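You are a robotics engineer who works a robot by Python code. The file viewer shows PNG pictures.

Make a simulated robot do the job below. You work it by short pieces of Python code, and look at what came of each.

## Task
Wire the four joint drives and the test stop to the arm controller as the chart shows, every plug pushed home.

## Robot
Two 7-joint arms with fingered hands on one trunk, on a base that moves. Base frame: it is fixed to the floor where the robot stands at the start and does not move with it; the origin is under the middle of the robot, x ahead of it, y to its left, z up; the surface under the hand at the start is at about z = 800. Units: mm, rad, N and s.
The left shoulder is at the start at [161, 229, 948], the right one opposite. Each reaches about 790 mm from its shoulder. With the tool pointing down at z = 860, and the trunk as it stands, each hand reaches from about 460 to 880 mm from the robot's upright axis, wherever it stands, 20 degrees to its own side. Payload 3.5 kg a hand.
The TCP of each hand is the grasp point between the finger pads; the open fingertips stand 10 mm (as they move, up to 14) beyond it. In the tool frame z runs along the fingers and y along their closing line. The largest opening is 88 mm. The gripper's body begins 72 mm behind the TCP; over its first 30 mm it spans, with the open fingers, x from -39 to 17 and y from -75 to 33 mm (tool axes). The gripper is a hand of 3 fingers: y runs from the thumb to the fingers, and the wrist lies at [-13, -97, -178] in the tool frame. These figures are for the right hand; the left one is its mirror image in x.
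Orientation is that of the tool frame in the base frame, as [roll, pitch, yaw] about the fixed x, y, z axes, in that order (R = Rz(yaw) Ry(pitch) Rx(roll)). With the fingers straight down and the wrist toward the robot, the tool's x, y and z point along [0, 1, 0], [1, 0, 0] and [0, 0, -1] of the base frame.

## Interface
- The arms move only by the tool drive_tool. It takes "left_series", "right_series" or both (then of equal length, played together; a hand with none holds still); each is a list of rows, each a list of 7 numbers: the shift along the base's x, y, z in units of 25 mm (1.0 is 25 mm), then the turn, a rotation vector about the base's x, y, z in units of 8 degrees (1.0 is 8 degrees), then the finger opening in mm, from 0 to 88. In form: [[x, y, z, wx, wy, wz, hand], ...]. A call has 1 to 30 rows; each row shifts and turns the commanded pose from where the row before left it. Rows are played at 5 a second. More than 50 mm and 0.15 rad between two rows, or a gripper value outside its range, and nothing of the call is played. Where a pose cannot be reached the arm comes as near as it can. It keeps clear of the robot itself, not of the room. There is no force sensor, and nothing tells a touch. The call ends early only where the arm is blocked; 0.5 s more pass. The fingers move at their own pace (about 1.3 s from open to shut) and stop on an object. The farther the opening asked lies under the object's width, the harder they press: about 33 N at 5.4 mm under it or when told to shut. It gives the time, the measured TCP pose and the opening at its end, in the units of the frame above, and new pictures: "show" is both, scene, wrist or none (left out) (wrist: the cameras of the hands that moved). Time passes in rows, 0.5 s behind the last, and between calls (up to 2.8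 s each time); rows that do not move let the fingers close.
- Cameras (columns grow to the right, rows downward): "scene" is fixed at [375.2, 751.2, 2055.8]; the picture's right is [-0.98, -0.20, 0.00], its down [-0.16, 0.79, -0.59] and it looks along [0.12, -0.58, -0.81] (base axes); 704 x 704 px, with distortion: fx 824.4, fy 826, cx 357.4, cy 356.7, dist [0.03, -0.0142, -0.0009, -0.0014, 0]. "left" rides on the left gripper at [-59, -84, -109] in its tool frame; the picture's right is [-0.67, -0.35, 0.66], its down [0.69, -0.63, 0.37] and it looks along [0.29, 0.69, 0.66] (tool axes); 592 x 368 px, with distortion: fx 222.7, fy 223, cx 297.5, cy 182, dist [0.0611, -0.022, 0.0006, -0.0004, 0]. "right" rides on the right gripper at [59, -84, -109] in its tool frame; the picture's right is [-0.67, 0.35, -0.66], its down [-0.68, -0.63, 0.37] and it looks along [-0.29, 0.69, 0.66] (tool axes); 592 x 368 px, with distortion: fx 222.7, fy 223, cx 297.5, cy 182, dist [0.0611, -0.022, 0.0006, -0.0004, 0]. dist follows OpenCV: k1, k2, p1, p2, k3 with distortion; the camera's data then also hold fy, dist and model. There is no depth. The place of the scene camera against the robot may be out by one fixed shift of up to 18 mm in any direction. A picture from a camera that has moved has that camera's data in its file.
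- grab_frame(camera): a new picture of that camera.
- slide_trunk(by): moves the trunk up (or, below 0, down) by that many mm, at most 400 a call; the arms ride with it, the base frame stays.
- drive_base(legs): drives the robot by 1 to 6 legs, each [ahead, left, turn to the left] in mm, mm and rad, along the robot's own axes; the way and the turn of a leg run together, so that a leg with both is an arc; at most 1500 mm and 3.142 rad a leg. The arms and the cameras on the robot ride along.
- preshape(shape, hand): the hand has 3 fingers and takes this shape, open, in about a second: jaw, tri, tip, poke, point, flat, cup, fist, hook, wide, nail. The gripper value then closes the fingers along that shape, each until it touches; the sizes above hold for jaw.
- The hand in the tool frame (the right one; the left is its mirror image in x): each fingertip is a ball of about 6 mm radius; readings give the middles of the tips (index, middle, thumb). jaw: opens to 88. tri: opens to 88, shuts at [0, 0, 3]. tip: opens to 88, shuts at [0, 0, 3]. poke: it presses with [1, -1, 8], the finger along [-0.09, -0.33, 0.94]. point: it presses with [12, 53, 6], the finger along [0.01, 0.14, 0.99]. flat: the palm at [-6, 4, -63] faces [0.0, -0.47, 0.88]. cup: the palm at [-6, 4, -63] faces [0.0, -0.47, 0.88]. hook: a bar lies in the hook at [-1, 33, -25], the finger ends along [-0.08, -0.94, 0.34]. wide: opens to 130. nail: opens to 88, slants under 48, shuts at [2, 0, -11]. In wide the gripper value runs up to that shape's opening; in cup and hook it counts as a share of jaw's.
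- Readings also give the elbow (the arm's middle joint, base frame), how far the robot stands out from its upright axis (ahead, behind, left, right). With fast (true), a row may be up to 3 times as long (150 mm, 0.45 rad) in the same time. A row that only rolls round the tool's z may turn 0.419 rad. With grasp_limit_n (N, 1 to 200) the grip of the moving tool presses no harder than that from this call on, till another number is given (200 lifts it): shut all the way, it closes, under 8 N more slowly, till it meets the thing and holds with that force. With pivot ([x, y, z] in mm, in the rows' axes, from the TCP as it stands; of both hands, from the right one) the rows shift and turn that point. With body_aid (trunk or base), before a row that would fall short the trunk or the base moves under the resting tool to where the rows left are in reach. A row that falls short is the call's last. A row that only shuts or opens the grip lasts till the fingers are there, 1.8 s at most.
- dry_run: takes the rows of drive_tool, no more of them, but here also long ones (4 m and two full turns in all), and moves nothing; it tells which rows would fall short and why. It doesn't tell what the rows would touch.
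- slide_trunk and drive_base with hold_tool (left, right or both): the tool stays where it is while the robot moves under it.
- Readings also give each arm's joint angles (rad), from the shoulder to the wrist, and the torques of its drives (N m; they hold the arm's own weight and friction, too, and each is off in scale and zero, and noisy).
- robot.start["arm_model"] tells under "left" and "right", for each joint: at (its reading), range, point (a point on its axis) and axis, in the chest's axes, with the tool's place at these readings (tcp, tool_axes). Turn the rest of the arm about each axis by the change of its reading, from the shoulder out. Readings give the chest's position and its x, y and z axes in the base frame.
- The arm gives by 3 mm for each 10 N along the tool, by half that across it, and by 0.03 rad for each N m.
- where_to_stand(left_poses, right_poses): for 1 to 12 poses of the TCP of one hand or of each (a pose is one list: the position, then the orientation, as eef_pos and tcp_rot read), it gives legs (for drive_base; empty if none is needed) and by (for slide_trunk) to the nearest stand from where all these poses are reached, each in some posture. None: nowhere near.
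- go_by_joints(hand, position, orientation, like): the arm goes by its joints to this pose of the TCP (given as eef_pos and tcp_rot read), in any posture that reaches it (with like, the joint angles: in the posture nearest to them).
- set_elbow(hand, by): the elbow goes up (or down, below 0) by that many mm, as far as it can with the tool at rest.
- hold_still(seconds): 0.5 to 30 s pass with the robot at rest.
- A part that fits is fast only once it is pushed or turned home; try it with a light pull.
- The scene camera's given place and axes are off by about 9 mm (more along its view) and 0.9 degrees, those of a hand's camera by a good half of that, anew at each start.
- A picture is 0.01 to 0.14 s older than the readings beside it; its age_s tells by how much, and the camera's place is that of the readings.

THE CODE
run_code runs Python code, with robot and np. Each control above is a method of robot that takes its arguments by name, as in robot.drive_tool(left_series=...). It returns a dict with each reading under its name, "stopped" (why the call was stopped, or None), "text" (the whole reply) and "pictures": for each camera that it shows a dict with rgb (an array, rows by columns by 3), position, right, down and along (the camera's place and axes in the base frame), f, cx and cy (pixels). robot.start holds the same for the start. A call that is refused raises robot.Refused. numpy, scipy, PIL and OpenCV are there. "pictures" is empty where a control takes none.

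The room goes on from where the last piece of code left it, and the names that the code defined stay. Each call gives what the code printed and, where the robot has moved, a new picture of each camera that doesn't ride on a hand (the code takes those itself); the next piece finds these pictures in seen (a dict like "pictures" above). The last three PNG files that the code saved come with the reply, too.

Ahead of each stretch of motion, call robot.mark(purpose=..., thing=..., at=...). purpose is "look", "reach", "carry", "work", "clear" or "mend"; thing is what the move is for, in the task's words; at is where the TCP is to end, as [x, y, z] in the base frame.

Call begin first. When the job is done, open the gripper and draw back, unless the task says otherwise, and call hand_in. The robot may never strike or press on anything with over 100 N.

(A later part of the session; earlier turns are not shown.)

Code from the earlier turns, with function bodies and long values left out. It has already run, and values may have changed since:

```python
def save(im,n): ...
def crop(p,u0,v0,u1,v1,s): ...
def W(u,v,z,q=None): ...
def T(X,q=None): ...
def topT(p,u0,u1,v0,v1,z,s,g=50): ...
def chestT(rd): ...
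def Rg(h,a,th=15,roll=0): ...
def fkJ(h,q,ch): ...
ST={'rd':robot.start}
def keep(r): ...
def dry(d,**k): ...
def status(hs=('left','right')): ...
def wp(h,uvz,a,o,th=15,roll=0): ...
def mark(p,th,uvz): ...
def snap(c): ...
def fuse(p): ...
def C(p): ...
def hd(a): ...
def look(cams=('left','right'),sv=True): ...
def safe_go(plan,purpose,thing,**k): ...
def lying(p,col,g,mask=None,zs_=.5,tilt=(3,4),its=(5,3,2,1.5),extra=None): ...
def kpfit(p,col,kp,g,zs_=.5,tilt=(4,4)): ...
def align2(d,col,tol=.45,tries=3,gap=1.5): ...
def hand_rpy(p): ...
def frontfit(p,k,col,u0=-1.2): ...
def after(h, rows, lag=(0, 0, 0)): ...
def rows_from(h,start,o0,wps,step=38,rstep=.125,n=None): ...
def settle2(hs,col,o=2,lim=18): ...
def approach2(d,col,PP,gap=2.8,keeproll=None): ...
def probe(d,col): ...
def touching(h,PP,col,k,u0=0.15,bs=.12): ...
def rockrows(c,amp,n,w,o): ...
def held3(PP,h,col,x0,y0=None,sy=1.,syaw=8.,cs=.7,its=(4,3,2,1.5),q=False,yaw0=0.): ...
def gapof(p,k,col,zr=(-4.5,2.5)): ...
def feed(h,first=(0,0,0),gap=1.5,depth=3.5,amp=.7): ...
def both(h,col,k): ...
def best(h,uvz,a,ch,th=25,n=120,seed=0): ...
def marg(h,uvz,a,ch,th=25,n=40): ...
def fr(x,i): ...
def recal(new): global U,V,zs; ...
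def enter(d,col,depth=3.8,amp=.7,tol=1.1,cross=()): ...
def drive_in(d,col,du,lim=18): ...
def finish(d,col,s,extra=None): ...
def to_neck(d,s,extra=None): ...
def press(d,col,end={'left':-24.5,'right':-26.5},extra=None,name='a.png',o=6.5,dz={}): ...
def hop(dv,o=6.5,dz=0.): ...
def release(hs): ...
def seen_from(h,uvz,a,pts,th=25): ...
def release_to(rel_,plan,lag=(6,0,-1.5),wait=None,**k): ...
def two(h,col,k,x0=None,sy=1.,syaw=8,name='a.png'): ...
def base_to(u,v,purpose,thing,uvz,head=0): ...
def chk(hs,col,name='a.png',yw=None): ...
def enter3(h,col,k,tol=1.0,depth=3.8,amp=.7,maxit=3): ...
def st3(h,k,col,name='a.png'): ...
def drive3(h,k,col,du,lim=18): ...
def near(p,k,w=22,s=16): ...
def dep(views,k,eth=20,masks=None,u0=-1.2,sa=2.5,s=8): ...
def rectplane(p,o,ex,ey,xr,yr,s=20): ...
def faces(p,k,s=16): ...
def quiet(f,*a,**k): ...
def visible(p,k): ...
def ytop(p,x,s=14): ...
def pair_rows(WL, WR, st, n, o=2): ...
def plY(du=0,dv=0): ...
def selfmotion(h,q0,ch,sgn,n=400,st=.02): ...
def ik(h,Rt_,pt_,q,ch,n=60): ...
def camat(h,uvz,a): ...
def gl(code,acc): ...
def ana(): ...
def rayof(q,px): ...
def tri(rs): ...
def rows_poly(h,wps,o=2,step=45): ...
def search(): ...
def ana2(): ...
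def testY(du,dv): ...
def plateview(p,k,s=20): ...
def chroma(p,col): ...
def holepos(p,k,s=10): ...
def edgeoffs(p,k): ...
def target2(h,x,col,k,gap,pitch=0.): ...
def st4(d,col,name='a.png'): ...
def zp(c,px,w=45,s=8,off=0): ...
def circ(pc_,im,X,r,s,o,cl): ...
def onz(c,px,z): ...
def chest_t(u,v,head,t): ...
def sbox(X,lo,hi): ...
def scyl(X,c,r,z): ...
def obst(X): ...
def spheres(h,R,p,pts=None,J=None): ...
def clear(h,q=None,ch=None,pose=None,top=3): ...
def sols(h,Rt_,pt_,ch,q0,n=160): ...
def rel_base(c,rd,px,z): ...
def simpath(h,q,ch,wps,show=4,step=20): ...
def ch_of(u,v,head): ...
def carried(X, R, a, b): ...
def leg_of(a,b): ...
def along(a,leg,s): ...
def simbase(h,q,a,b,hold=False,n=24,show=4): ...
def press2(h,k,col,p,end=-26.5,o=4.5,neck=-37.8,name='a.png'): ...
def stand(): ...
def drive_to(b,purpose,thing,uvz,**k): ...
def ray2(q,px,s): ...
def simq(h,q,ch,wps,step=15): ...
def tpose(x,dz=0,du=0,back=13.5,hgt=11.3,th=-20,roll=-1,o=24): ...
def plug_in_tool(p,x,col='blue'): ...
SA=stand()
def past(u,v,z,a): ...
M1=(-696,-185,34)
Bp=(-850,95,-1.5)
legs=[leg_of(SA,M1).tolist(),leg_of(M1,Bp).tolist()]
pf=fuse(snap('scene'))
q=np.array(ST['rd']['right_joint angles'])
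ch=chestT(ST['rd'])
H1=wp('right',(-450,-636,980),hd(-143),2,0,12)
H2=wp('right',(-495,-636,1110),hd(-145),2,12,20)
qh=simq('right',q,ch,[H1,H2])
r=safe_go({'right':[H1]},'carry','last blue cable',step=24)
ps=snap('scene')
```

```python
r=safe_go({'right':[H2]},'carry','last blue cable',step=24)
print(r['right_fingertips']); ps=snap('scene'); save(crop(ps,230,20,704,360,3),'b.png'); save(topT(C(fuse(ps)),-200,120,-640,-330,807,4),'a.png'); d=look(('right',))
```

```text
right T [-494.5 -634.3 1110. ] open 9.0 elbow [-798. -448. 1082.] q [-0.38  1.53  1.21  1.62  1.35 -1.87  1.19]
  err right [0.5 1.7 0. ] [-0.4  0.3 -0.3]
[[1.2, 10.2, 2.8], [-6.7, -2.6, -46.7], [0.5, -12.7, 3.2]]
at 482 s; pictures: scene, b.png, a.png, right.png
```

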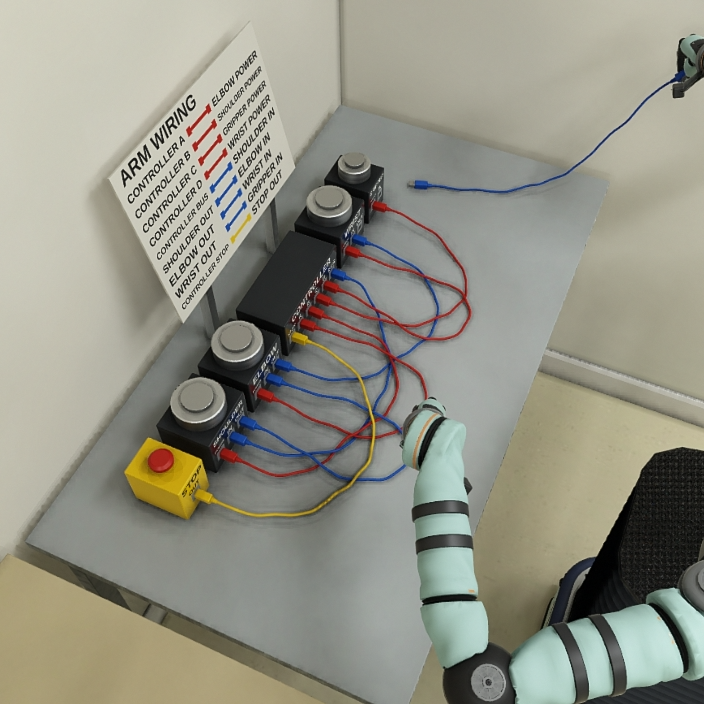

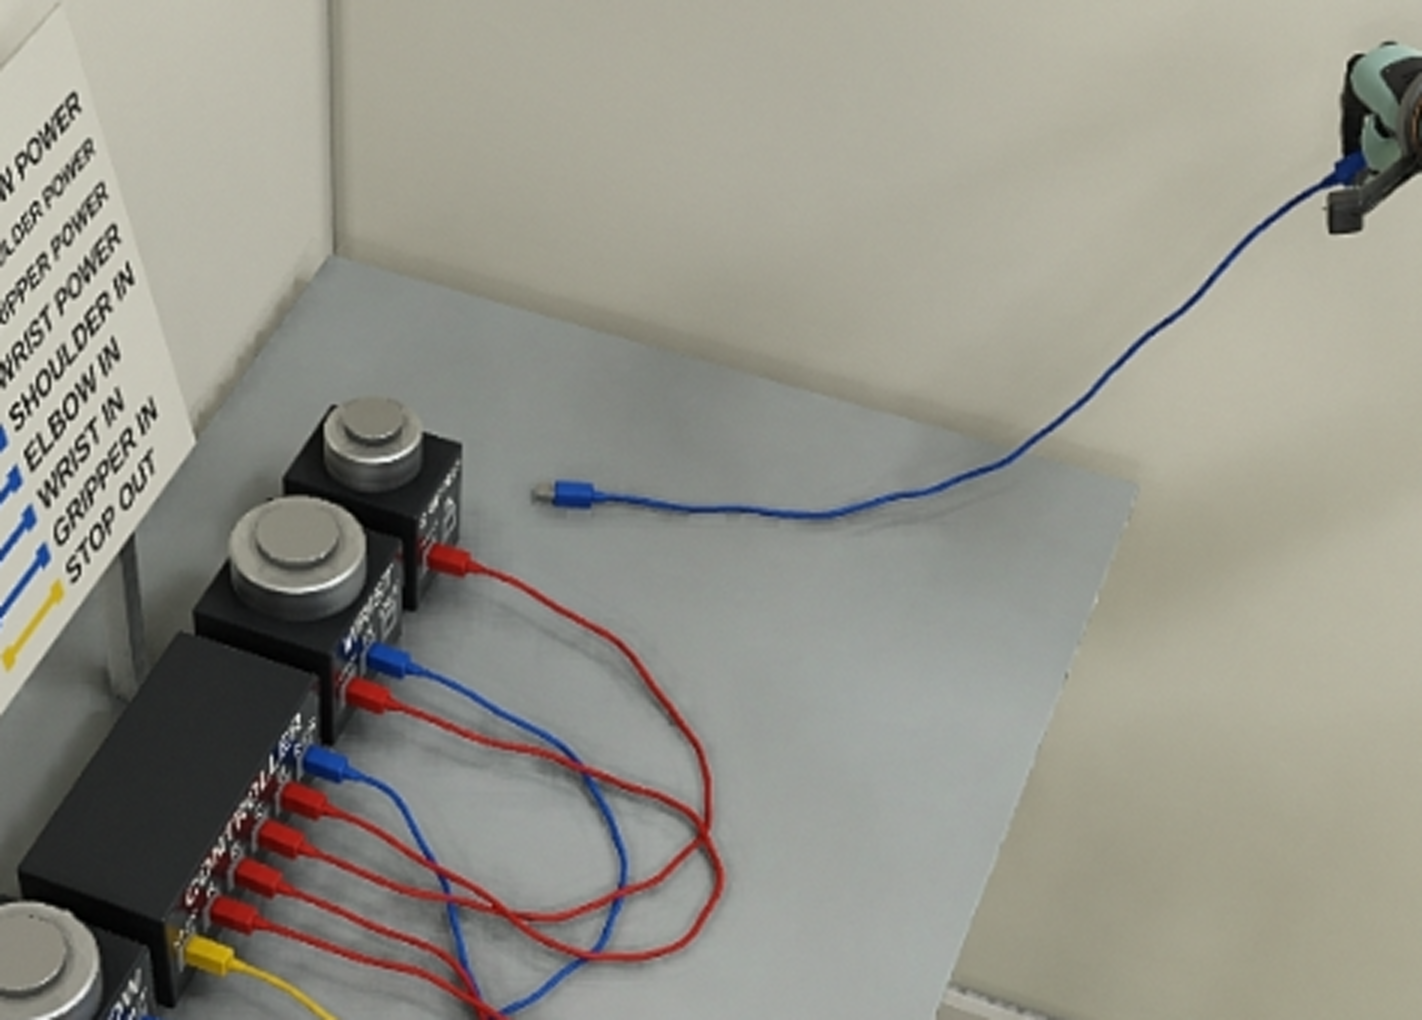

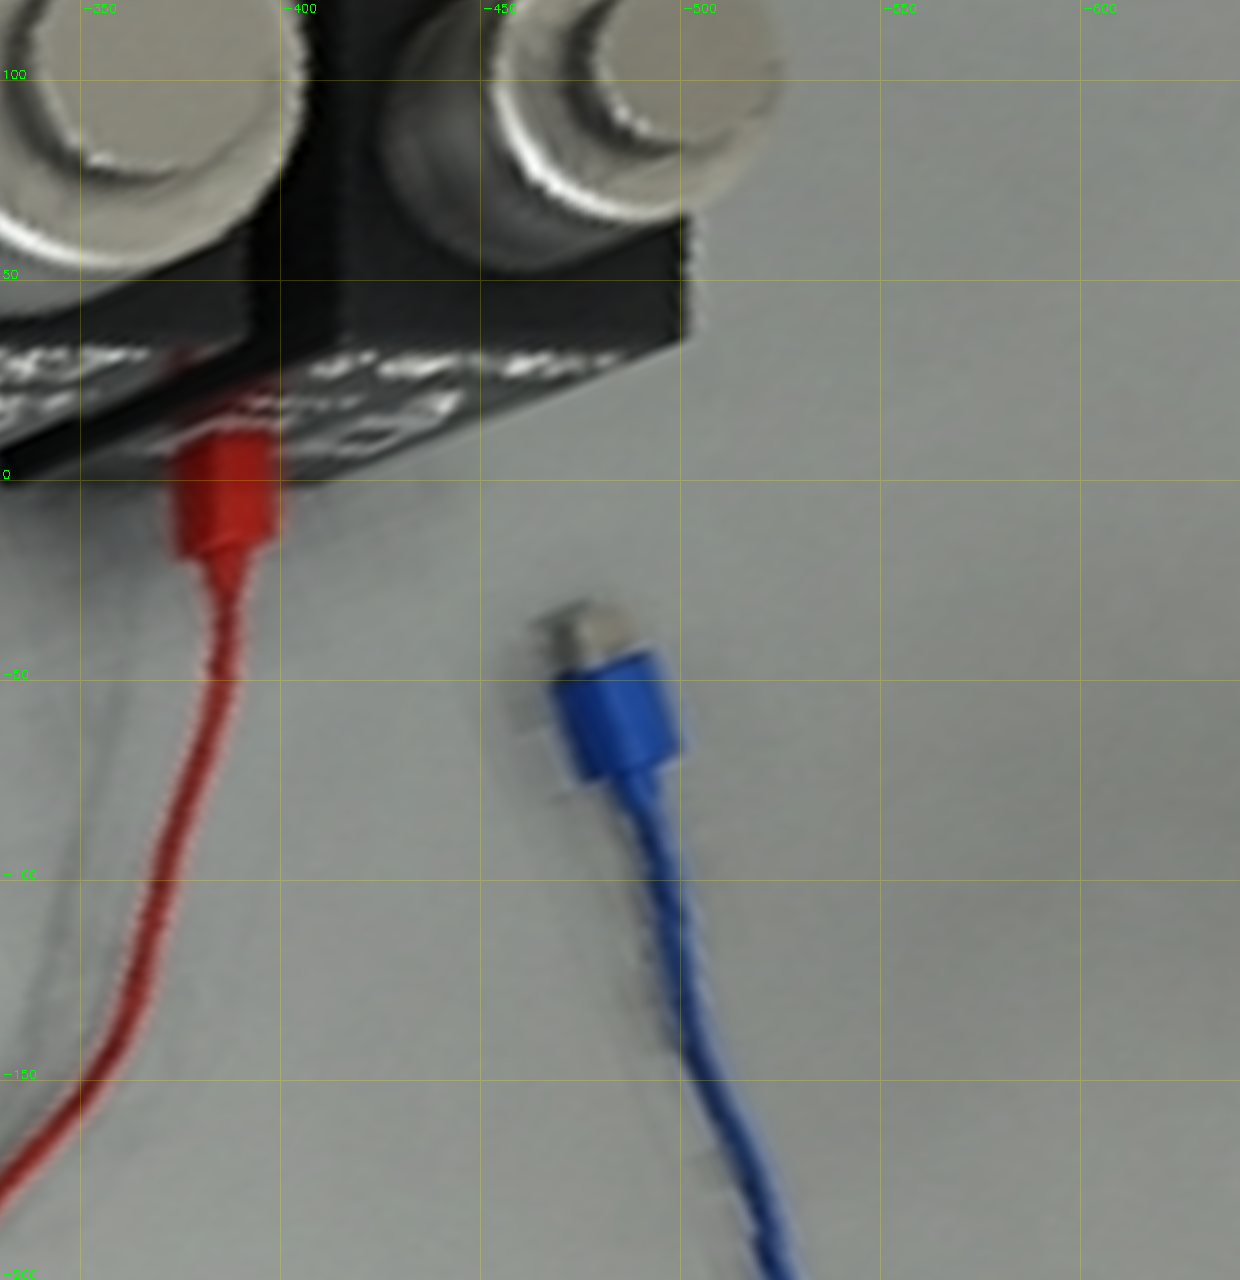

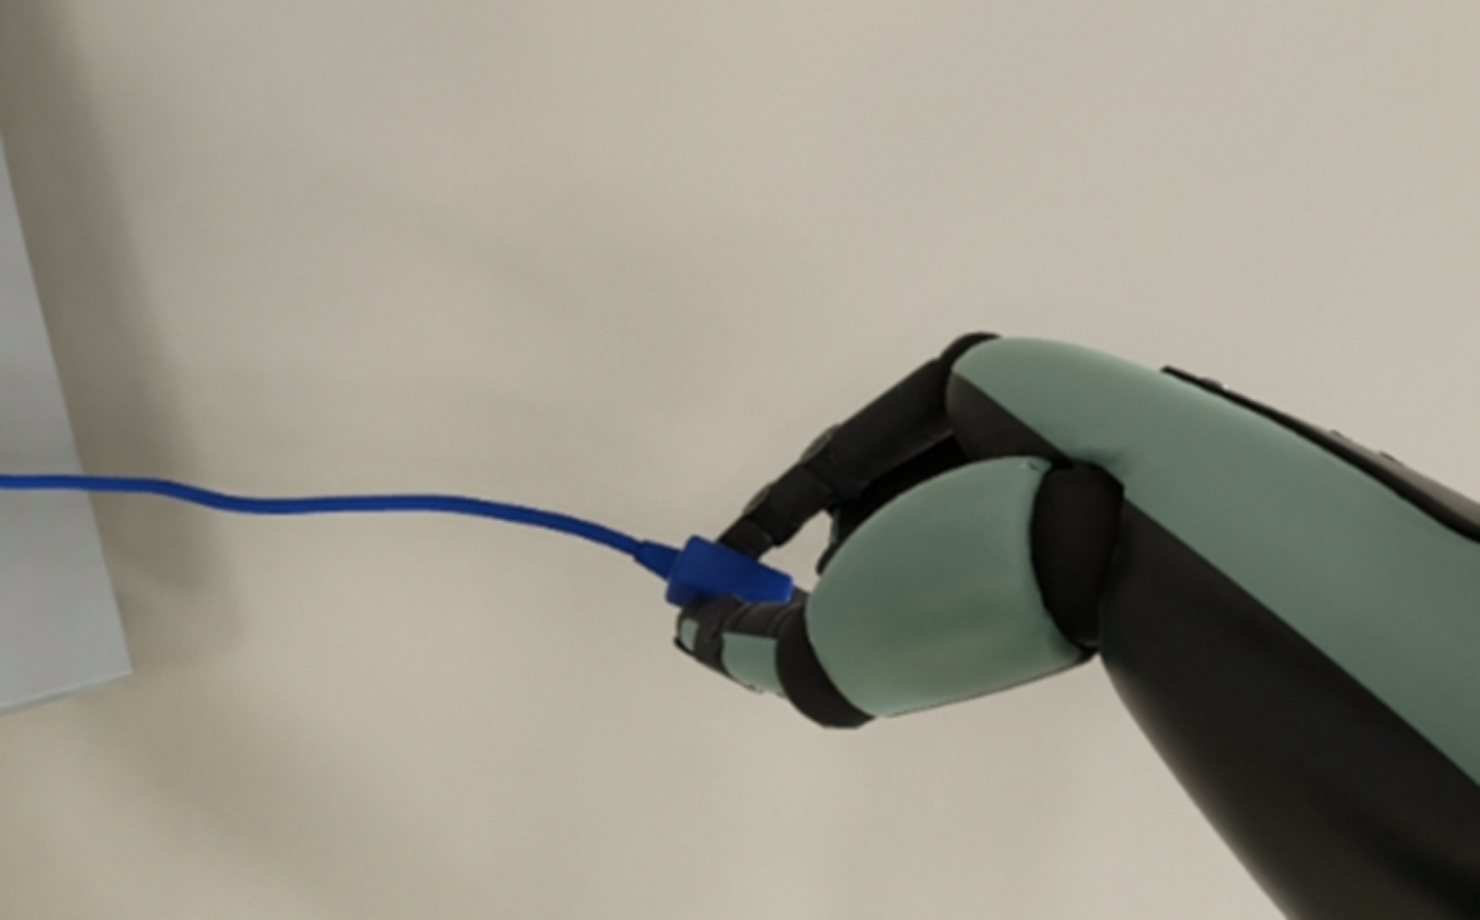

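```python
q=np.array(ST['rd']['right_joint angles']); ch=chestT(ST['rd']); SBp=stand()
for SB_,Lp in (((-678,-110,0),(-200,-565)),((-680,-80,0),(-190,-560)),((-678,-100,-4),(-190,-560))):
    X,R=carried(W(*Lp,915),Rg('right',hd(-75),-18),SB_,SBp); print('stand',SB_,'pre',T(X).round(0))
    WL=[wp('right',(-478,-490,1085),hd(-142),2,10,14),wp('right',(-430,-375,1000),hd(-112),2,-5,5),(X,R,2)]
    q1=simq('right',q,ch,WL); q1,t_=quiet(simbase,'right',q1,SBp,SB_); print(t_.splitlines()[-1]); c2=ch_of(*SB_)
    ql=simq('right',q1,c2,[wp('right',(*Lp,811),hd(-75),2,-21)])
    ql=simq('right',ql,c2,[wp('right',(Lp[0]+5,Lp[1]+5,845),hd(-65),24,-10),wp('right',(-130,-510,865),hd(-25),24,15),wp('right',(-66,-486,850),hd(15),24,25),wp('right',(-64,-485,812),hd(15),24,25)])
    ql=simq('right',ql,c2,[wp('right',(-70,-470,860),hd(12),24,25),wp('right',(-65,-370,880),hd(5),24,25),wp('right',(-45,-289,840),hd(0),24,25),wp('right',(-26,-289,840),hd(0),24,25)])
    ql=simq('right',ql,c2,[wp('right',(-55,-295,880),hd(0),24,25),wp('right',(-120,-440,885),hd(-30),24,25),wp('right',(*Lp,850),hd(-65),24,25),wp('right',(*Lp,812),hd(-65),24,25)])
    ql=simq('right',ql,c2,[wp('right',(-170,-540,850),hd(-50),24,25),wp('right',(-45,-392,840),hd(0),24,25),wp('right',(-26,-392,840),hd(0),24,25)])
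```

```text
stand (-678, -110, 0) pre [-378. -363.  915.]
q min [-0.5   1.46  0.3   1.65  1.39 -2.21  0.28] max [ 0.14  1.6   1.25  2.16  2.24 -1.33  1.75] end [ 0.14  1.46  0.3   1.65  2.24 -1.38  0.28] el z 1028.0 [-738. -446. 1028.] (93.9, 'rwall', 'itip')
   worst [(25.4, 'rwall', 'wrist')]
q min [ 0.14  1.24  0.16  1.57  2.1  -1.37  0.12] max [ 0.17  1.43  0.28  1.65  2.22 -1.3   0.26] end [ 0.17  1.24  0.16  1.57  2.1  -1.3   0.12] el z 961.0 [-560. -636.  961.] (17.2, 'rwall', 'wrist')
q min [ 0.17  0.89 -0.14  0.97  2.03 -2.02 -1.35] max [ 0.99  1.32  0.17  1.66  2.29 -1.31  0.11] end [ 0.96  0.89 -0.13  0.97  2.22 -1.97 -1.35] el z 944.0 [-381. -543.  944.] (20.8, 'rwall', 'wrist')
q min [ 0.94  0.67 -0.32  1.03  1.74 -1.97 -1.29] max [ 1.05  0.96 -0.13  1.5   2.27 -1.56 -0.75] end [ 1.05  0.67 -0.32  1.35  1.74 -1.56 -0.81] el z 914.0 [-347. -480.  921.] (18.7, 'wbox', 'itip')
q min [ 0.09  0.7  -0.32  1.41  1.21 -1.63 -0.74] max [ 1.04  1.16  0.33  2.08  1.82 -1.38  0.21] end [ 0.09  1.03  0.26  2.06  1.21 -1.38  0.15] el z 905.0 [-585. -612.  905.] (24.4, 'table', 'i1')
q min [ 0.11  0.82 -0.23  1.23  1.26 -1.64 -1.  ] max [ 1.    1.12  0.26  2.05  1.94 -1.36  0.1 ] end [ 1.    0.82 -0.23  1.23  1.93 -1.64 -1.  ] el z 912.0 [-366. -521.  936.] (18.7, 'gbox', 'itip')
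stand (-680, -80, 0) pre [-367. -389.  915.]
q min [-0.5   1.46  0.22  1.52  1.39 -2.21  0.2 ] max [ 0.24  1.6   1.25  2.16  2.29 -1.34  1.75] end [ 0.24  1.46  0.22  1.52  2.29 -1.43  0.2 ] el z 1029.0 [-724. -445. 1029.] (93.9, 'rwall', 'itip')
   worst [(30.2, 'rwall', 'wrist')]
q min [ 0.23  1.25  0.12  1.44  2.16 -1.41  0.04] max [ 0.25  1.43  0.21  1.51  2.27 -1.35  0.18] end [ 0.25  1.25  0.12  1.44  2.16 -1.35  0.04] el z 964.0 [-546. -605.  964.] (22.1, 'rwall', 'wrist')
q min [ 0.25  0.9  -0.12  0.82  2.08 -2.09 -1.43] max [ 1.03  1.32  0.13  1.54  2.31 -1.36  0.03] end [ 1.01  0.9  -0.11  0.82  2.23 -2.04 -1.43] el z 957.0 [-374. -512.  957.] (24.4, 'table', 'i1')
q min [ 0.94  0.7  -0.27  0.89  1.79 -2.04 -1.35] max [ 1.03  0.97 -0.11  1.46  2.29 -1.6  -0.81] end [ 1.03  0.7  -0.27  1.32  1.79 -1.6  -0.86] el z 916.0 [-354. -460.  923.] (18.7, 'wbox', 'itip')
q min [ 0.12  0.73 -0.27  1.38  1.24 -1.66 -0.8 ] max [ 1.02  1.15  0.34  1.98  1.87 -1.36  0.1 ] end [ 0.12  1.02  0.28  1.95  1.24 -1.36  0.04] el z 904.0 [-580. -581.  904.] (24.4, 'table', 'i1')
q min [ 0.13  0.83 -0.19  1.15  1.3  -1.69 -1.06] max [ 1.    1.12  0.3   1.95  1.98 -1.36 -0.01] end [ 1.    0.83 -0.19  1.15  1.96 -1.69 -1.06] el z 911.0 [-369. -495.  941.] (18.7, 'gbox', 'itip')
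stand (-678, -100, -4) pre [-337. -334.  915.]
q min [-0.5   1.49 -0.07  1.57  1.39 -2.21  0.24] max [ 0.48  1.6   1.25  2.15  2.26 -1.19  1.75] end [ 0.48  1.49 -0.07  1.57  2.26 -1.34  0.24] el z 1039.0 [-692. -439. 1039.] (94.0, 'rwall', 'itip')
   worst [(30.3, 'rwall', 'wrist')]
q min [ 0.42  1.29 -0.12  1.49  2.14 -1.32  0.07] max [ 0.47  1.46 -0.07  1.57  2.24 -1.24  0.22] end [ 0.42  1.29 -0.12  1.49  2.14 -1.24  0.07] el z 975.0 [-550. -632.  975.] (22.1, 'rwall', 'wrist')
q min [ 0.43  0.84 -0.27  0.82  2.05 -2.   -1.44] max [ 1.13  1.35 -0.12  1.57  2.29 -1.25  0.07] end [ 1.1   0.84 -0.26  0.82  2.23 -1.95 -1.44] el z 961.0 [-380. -529.  961.] (24.4, 'table', 'i1')
q min [ 1.06  0.63 -0.42  0.89  1.78 -1.95 -1.36] max [ 1.14  0.91 -0.26  1.41  2.28 -1.51 -0.81] end [ 1.14  0.63 -0.42  1.25  1.78 -1.51 -0.88] el z 928.0 [-354. -474.  936.] (18.7, 'wbox', 'itip')
q min [ 0.26  0.67 -0.42  1.32  1.19 -1.57 -0.81] max [ 1.14  1.25  0.08  2.    1.84 -1.27  0.24] end [ 0.26  1.15  0.03  1.97  1.19 -1.27  0.19] el z 933.0 [-578. -620.  933.] (24.4, 'table', 'i1')
q min [ 0.28  0.78 -0.36  1.11  1.25 -1.59 -1.08] max [ 1.11  1.22  0.03  1.97  1.97 -1.24  0.14] end [ 1.11  0.78 -0.36  1.11  1.96 -1.59 -1.08] el z 933.0 [-371. -512.  952.] (18.7, 'gbox', 'itip')
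at 482 s; pictures: none, as the robot has not moved
```

```python
SB_=(-680,-90,-2); Lp=(-195,-555)
X,R=carried(W(*Lp,905),Rg('right',hd(-75),-18),SB_,SBp); print(T(X).round(0))
WL=[wp('right',(-478,-490,1085),hd(-142),2,10,14),wp('right',(-430,-375,1000),hd(-112),2,-5,5),(X,R,2)]
r=safe_go({'right':WL},'carry','last blue cable',step=32)
print(r['right_fingertips']); ps=snap('scene'); save(topT(C(fuse(ps)),-450,120,-680,-150,804,2),'a.png'); d=look(('right',))
```

```text
[-355. -356.  905.]
right T [-355.3 -356.6  905.6] open 10.8 elbow [-720. -445. 1033.] q [ 0.27  1.48  0.14  1.6   2.27 -1.33  0.22]
  err right [ 0.1 -0.2  0.6] [ 0.2 -0.1 -0. ]
[[0.1, 10.6, 2.5], [-7.9, -1.7, -48.7], [0.5, -10.8, 1.9]]
at 486 s; pictures: scene, a.png, right.png
```

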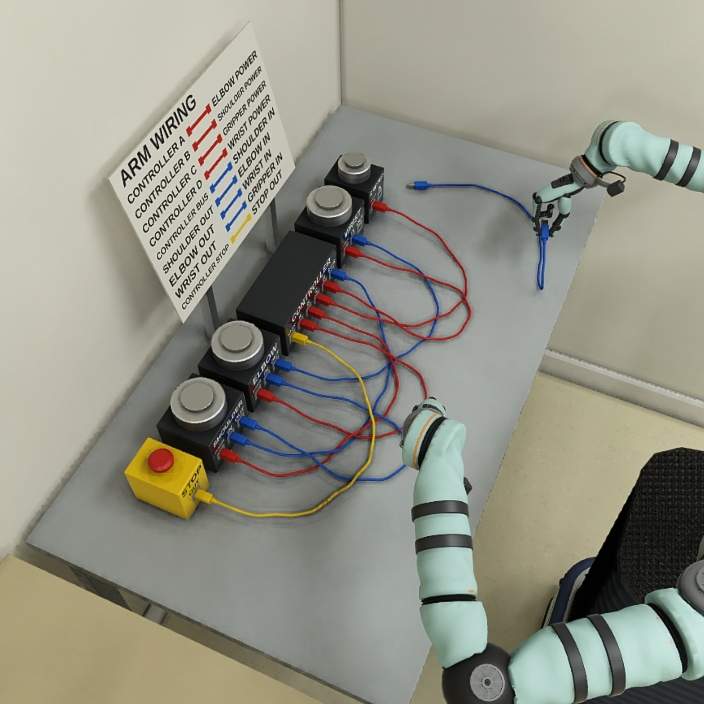

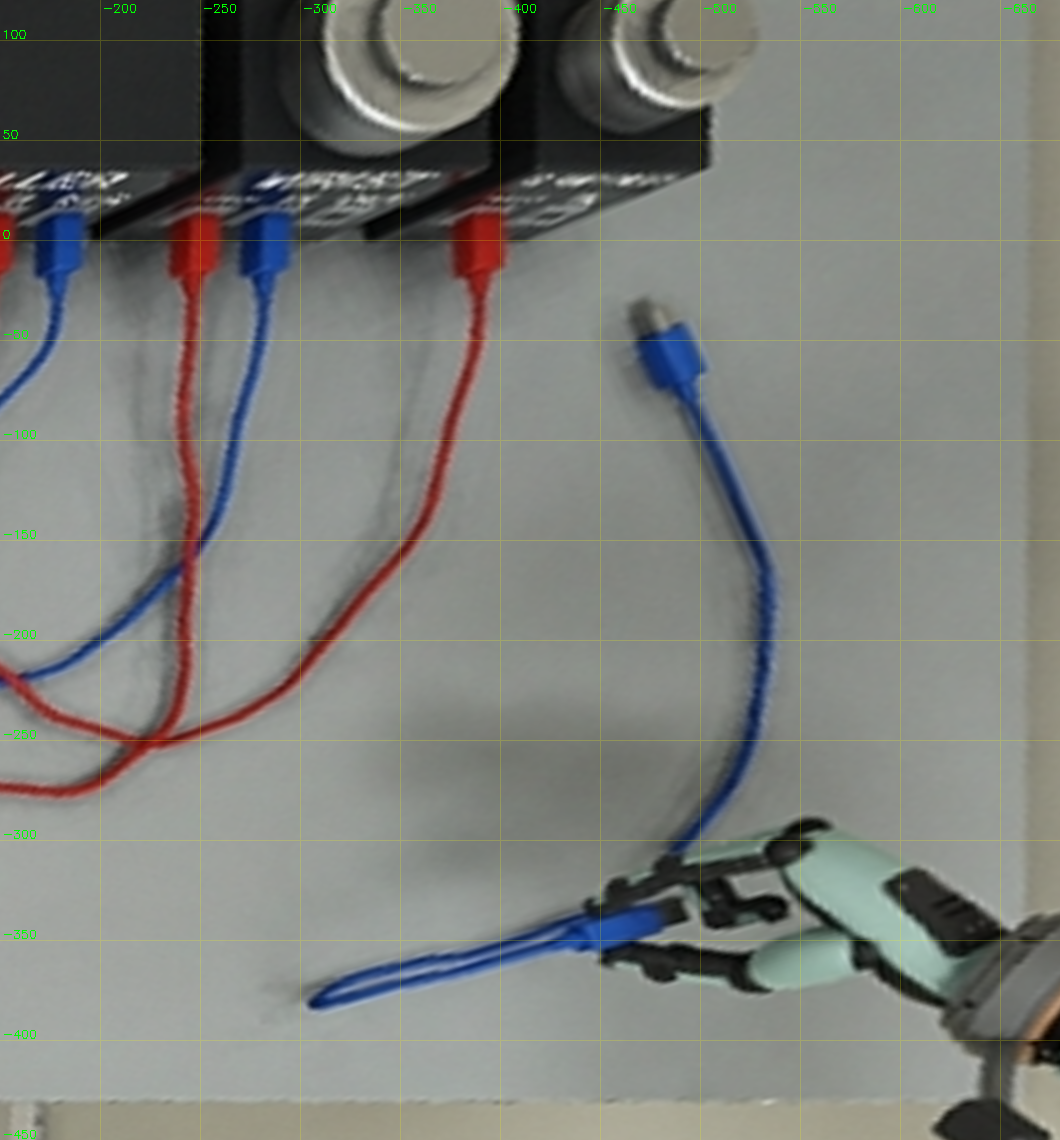

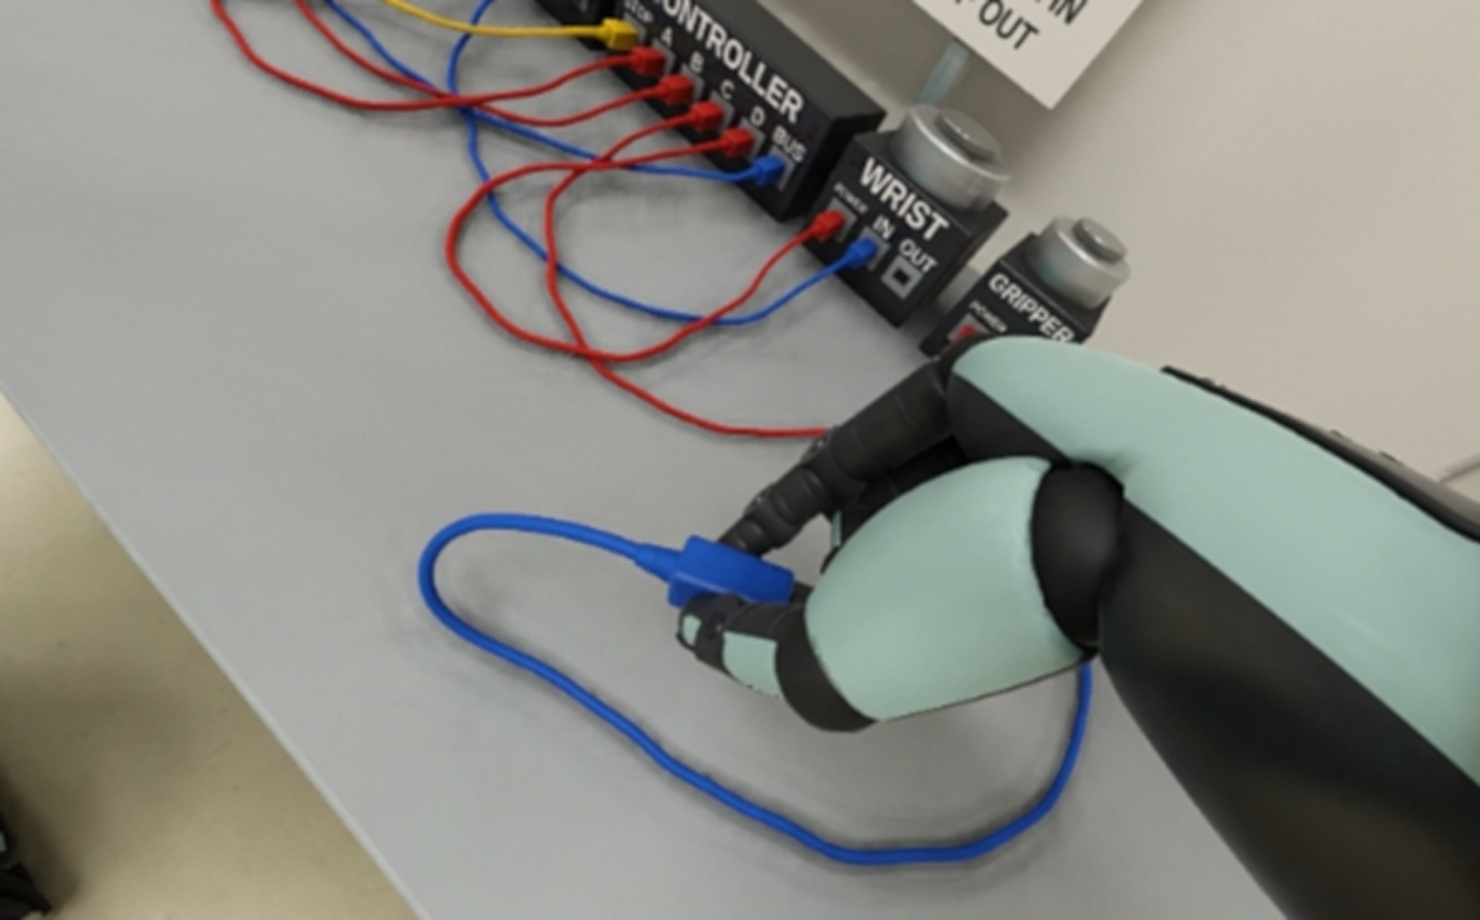

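```python
r=safe_go({'right':[wp('right',(-412,-375,862),hd(-76),2,-17)]},'carry','last blue cable',step=24)
ps=snap('scene'); save(topT(C(fuse(ps)),-480,120,-680,-150,804,1.8),'a.png'); d=look(('right',))
q=np.array(ST['rd']['right_joint angles']); simbase('right',q,stand(),SB_,show=8); simbase('left',np.array(ST['rd']['left_joint angles']),stand(),SB_,show=24);
```

```text
right T [-411.4 -376.6  861.4] open 9.3 elbow [-781. -446. 1012.] q [-0.11  1.38  0.43  1.74  2.17 -1.27  0.17]
  err right [ 0.6 -1.6 -0.6] [-0.1  0.  -0. ]
  base [-795.   34.   -1.] tcp [-360. -440.  865.]  el [-726. -507. 1008.] d 423.0 [(56.3, 'table', 'ttip'), (154.8, 'rwall', 'wrist')]
  base [-737.  -28.   -1.] tcp [-307. -506.  865.]  el [-673. -569. 1008.] d 423.0 [(56.3, 'table', 'ttip'), (89.8, 'rwall', 'wrist')]
  base [-680.  -90.   -2.] tcp [-254. -572.  865.]  el [-621. -632. 1008.] d 423.0 [(24.4, 'rwall', 'wrist'), (56.3, 'table', 'ttip')]
   worst [(24.4, 'rwall', 'wrist')]
  base [-680.  -90.   -2.] tcp [-120.  -16.  951.]  el [-327.  322. 1053.] d 395.0 [(127.2, 'row', 'ttip'), (142.2, 'table', 'ttip')]
   worst [(127.2, 'row', 'ttip')]
at 488 s; pictures: scene, a.png, right.png
```

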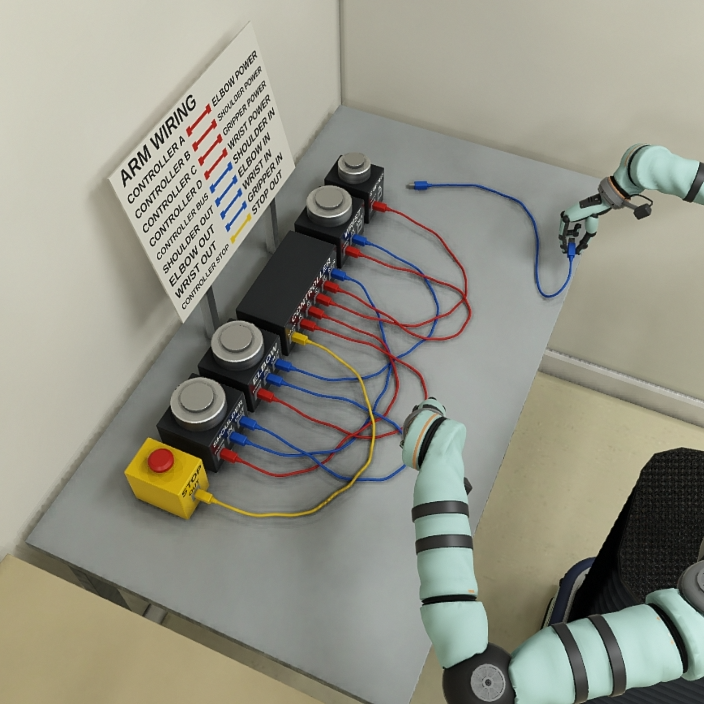

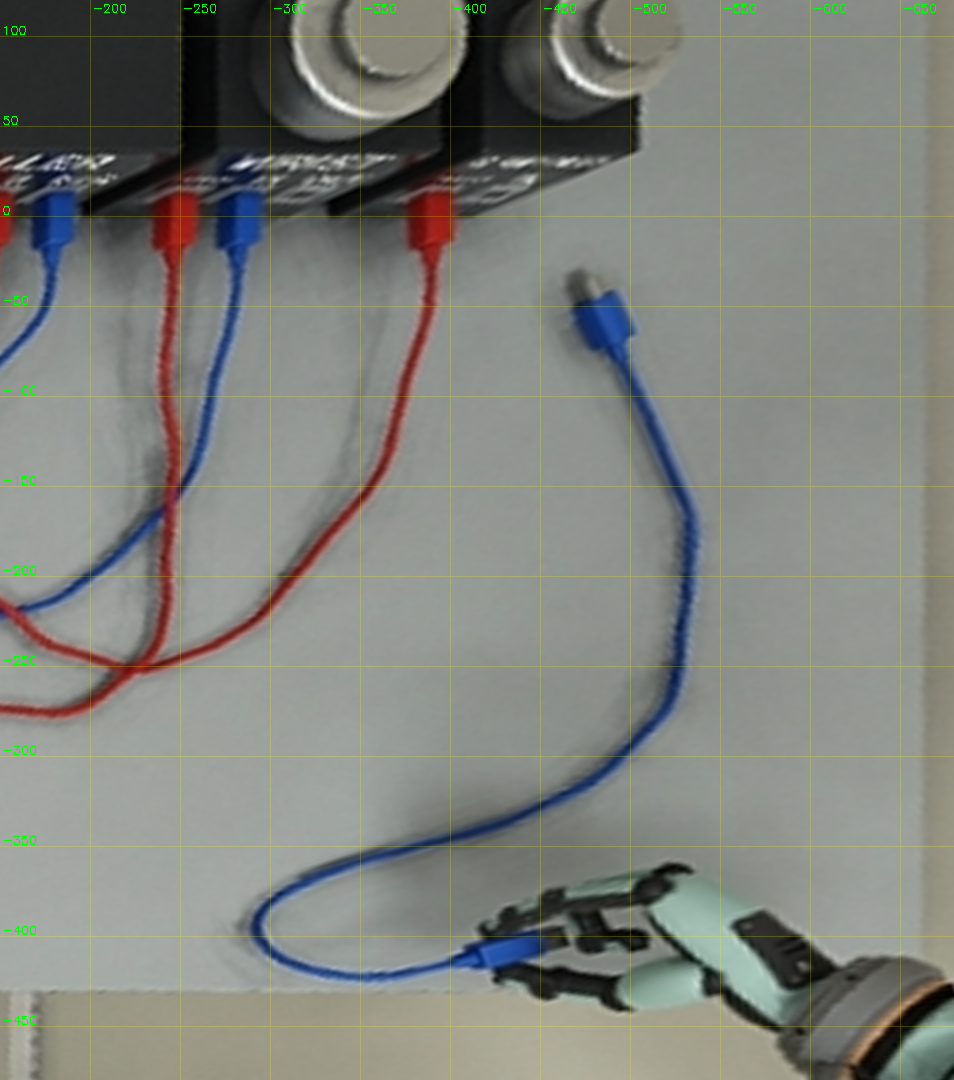

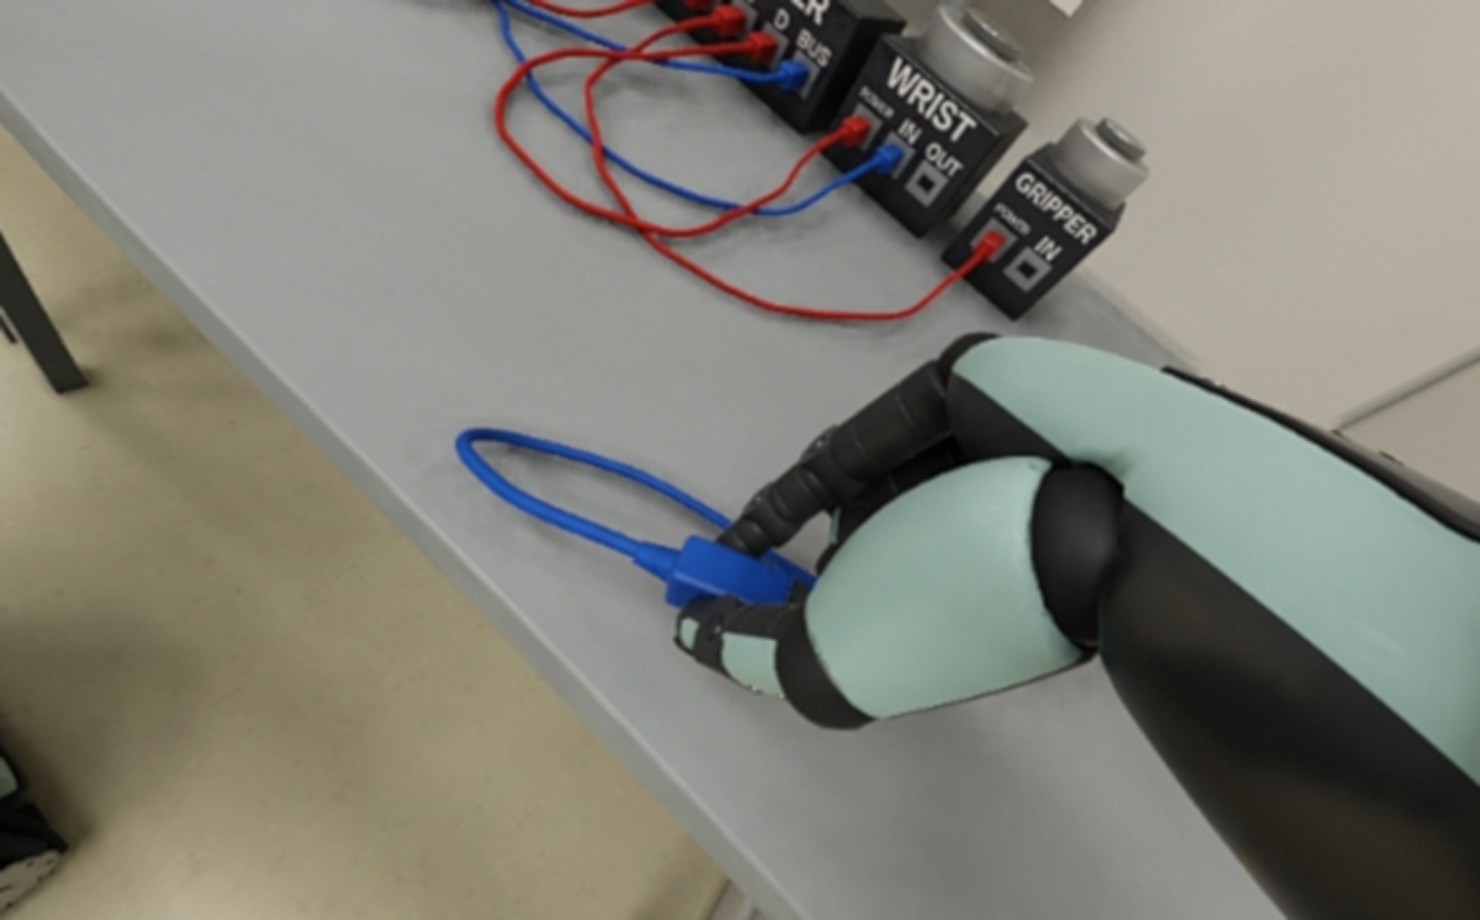

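```python
S_=stand(); Mid=(S_[0]+45,S_[1]-135,S_[2]); legs=[leg_of(S_,Mid).tolist(),leg_of(Mid,SB_).tolist()]; print(np.round(legs,3))
mark('carry','last blue cable',(-254,-572,862))
r=keep(robot.drive_base(legs=legs)); print(np.round(stand(),1)); status(); print(r['right_fingertips'])
ps=snap('scene'); save(topT(C(fuse(ps)),-480,120,-680,-150,804,1.8),'a.png'); d=look()
```

```text
[[  45.92 -134.69    0.  ]
 [ 129.25  -47.12   -0.03]]
[-678.9  -96.5   -1.7]
left T [-118.   -16.   948.7] open 22.1 elbow [-329.  323. 1052.] q [ 1.42  1.07 -0.87  1.88  1.87 -1.21 -0.29]
right T [-250.5 -572.2  862.6] open 10.9 elbow [-616. -633. 1012.] q [-0.11  1.38  0.43  1.74  2.17 -1.27  0.17]
[[1.1, 9.9, 4.5], [-7.1, -1.2, -47.6], [1.1, -11.7, 1.4]]
at 492 s; pictures: scene, a.png, left.png, right.png
```

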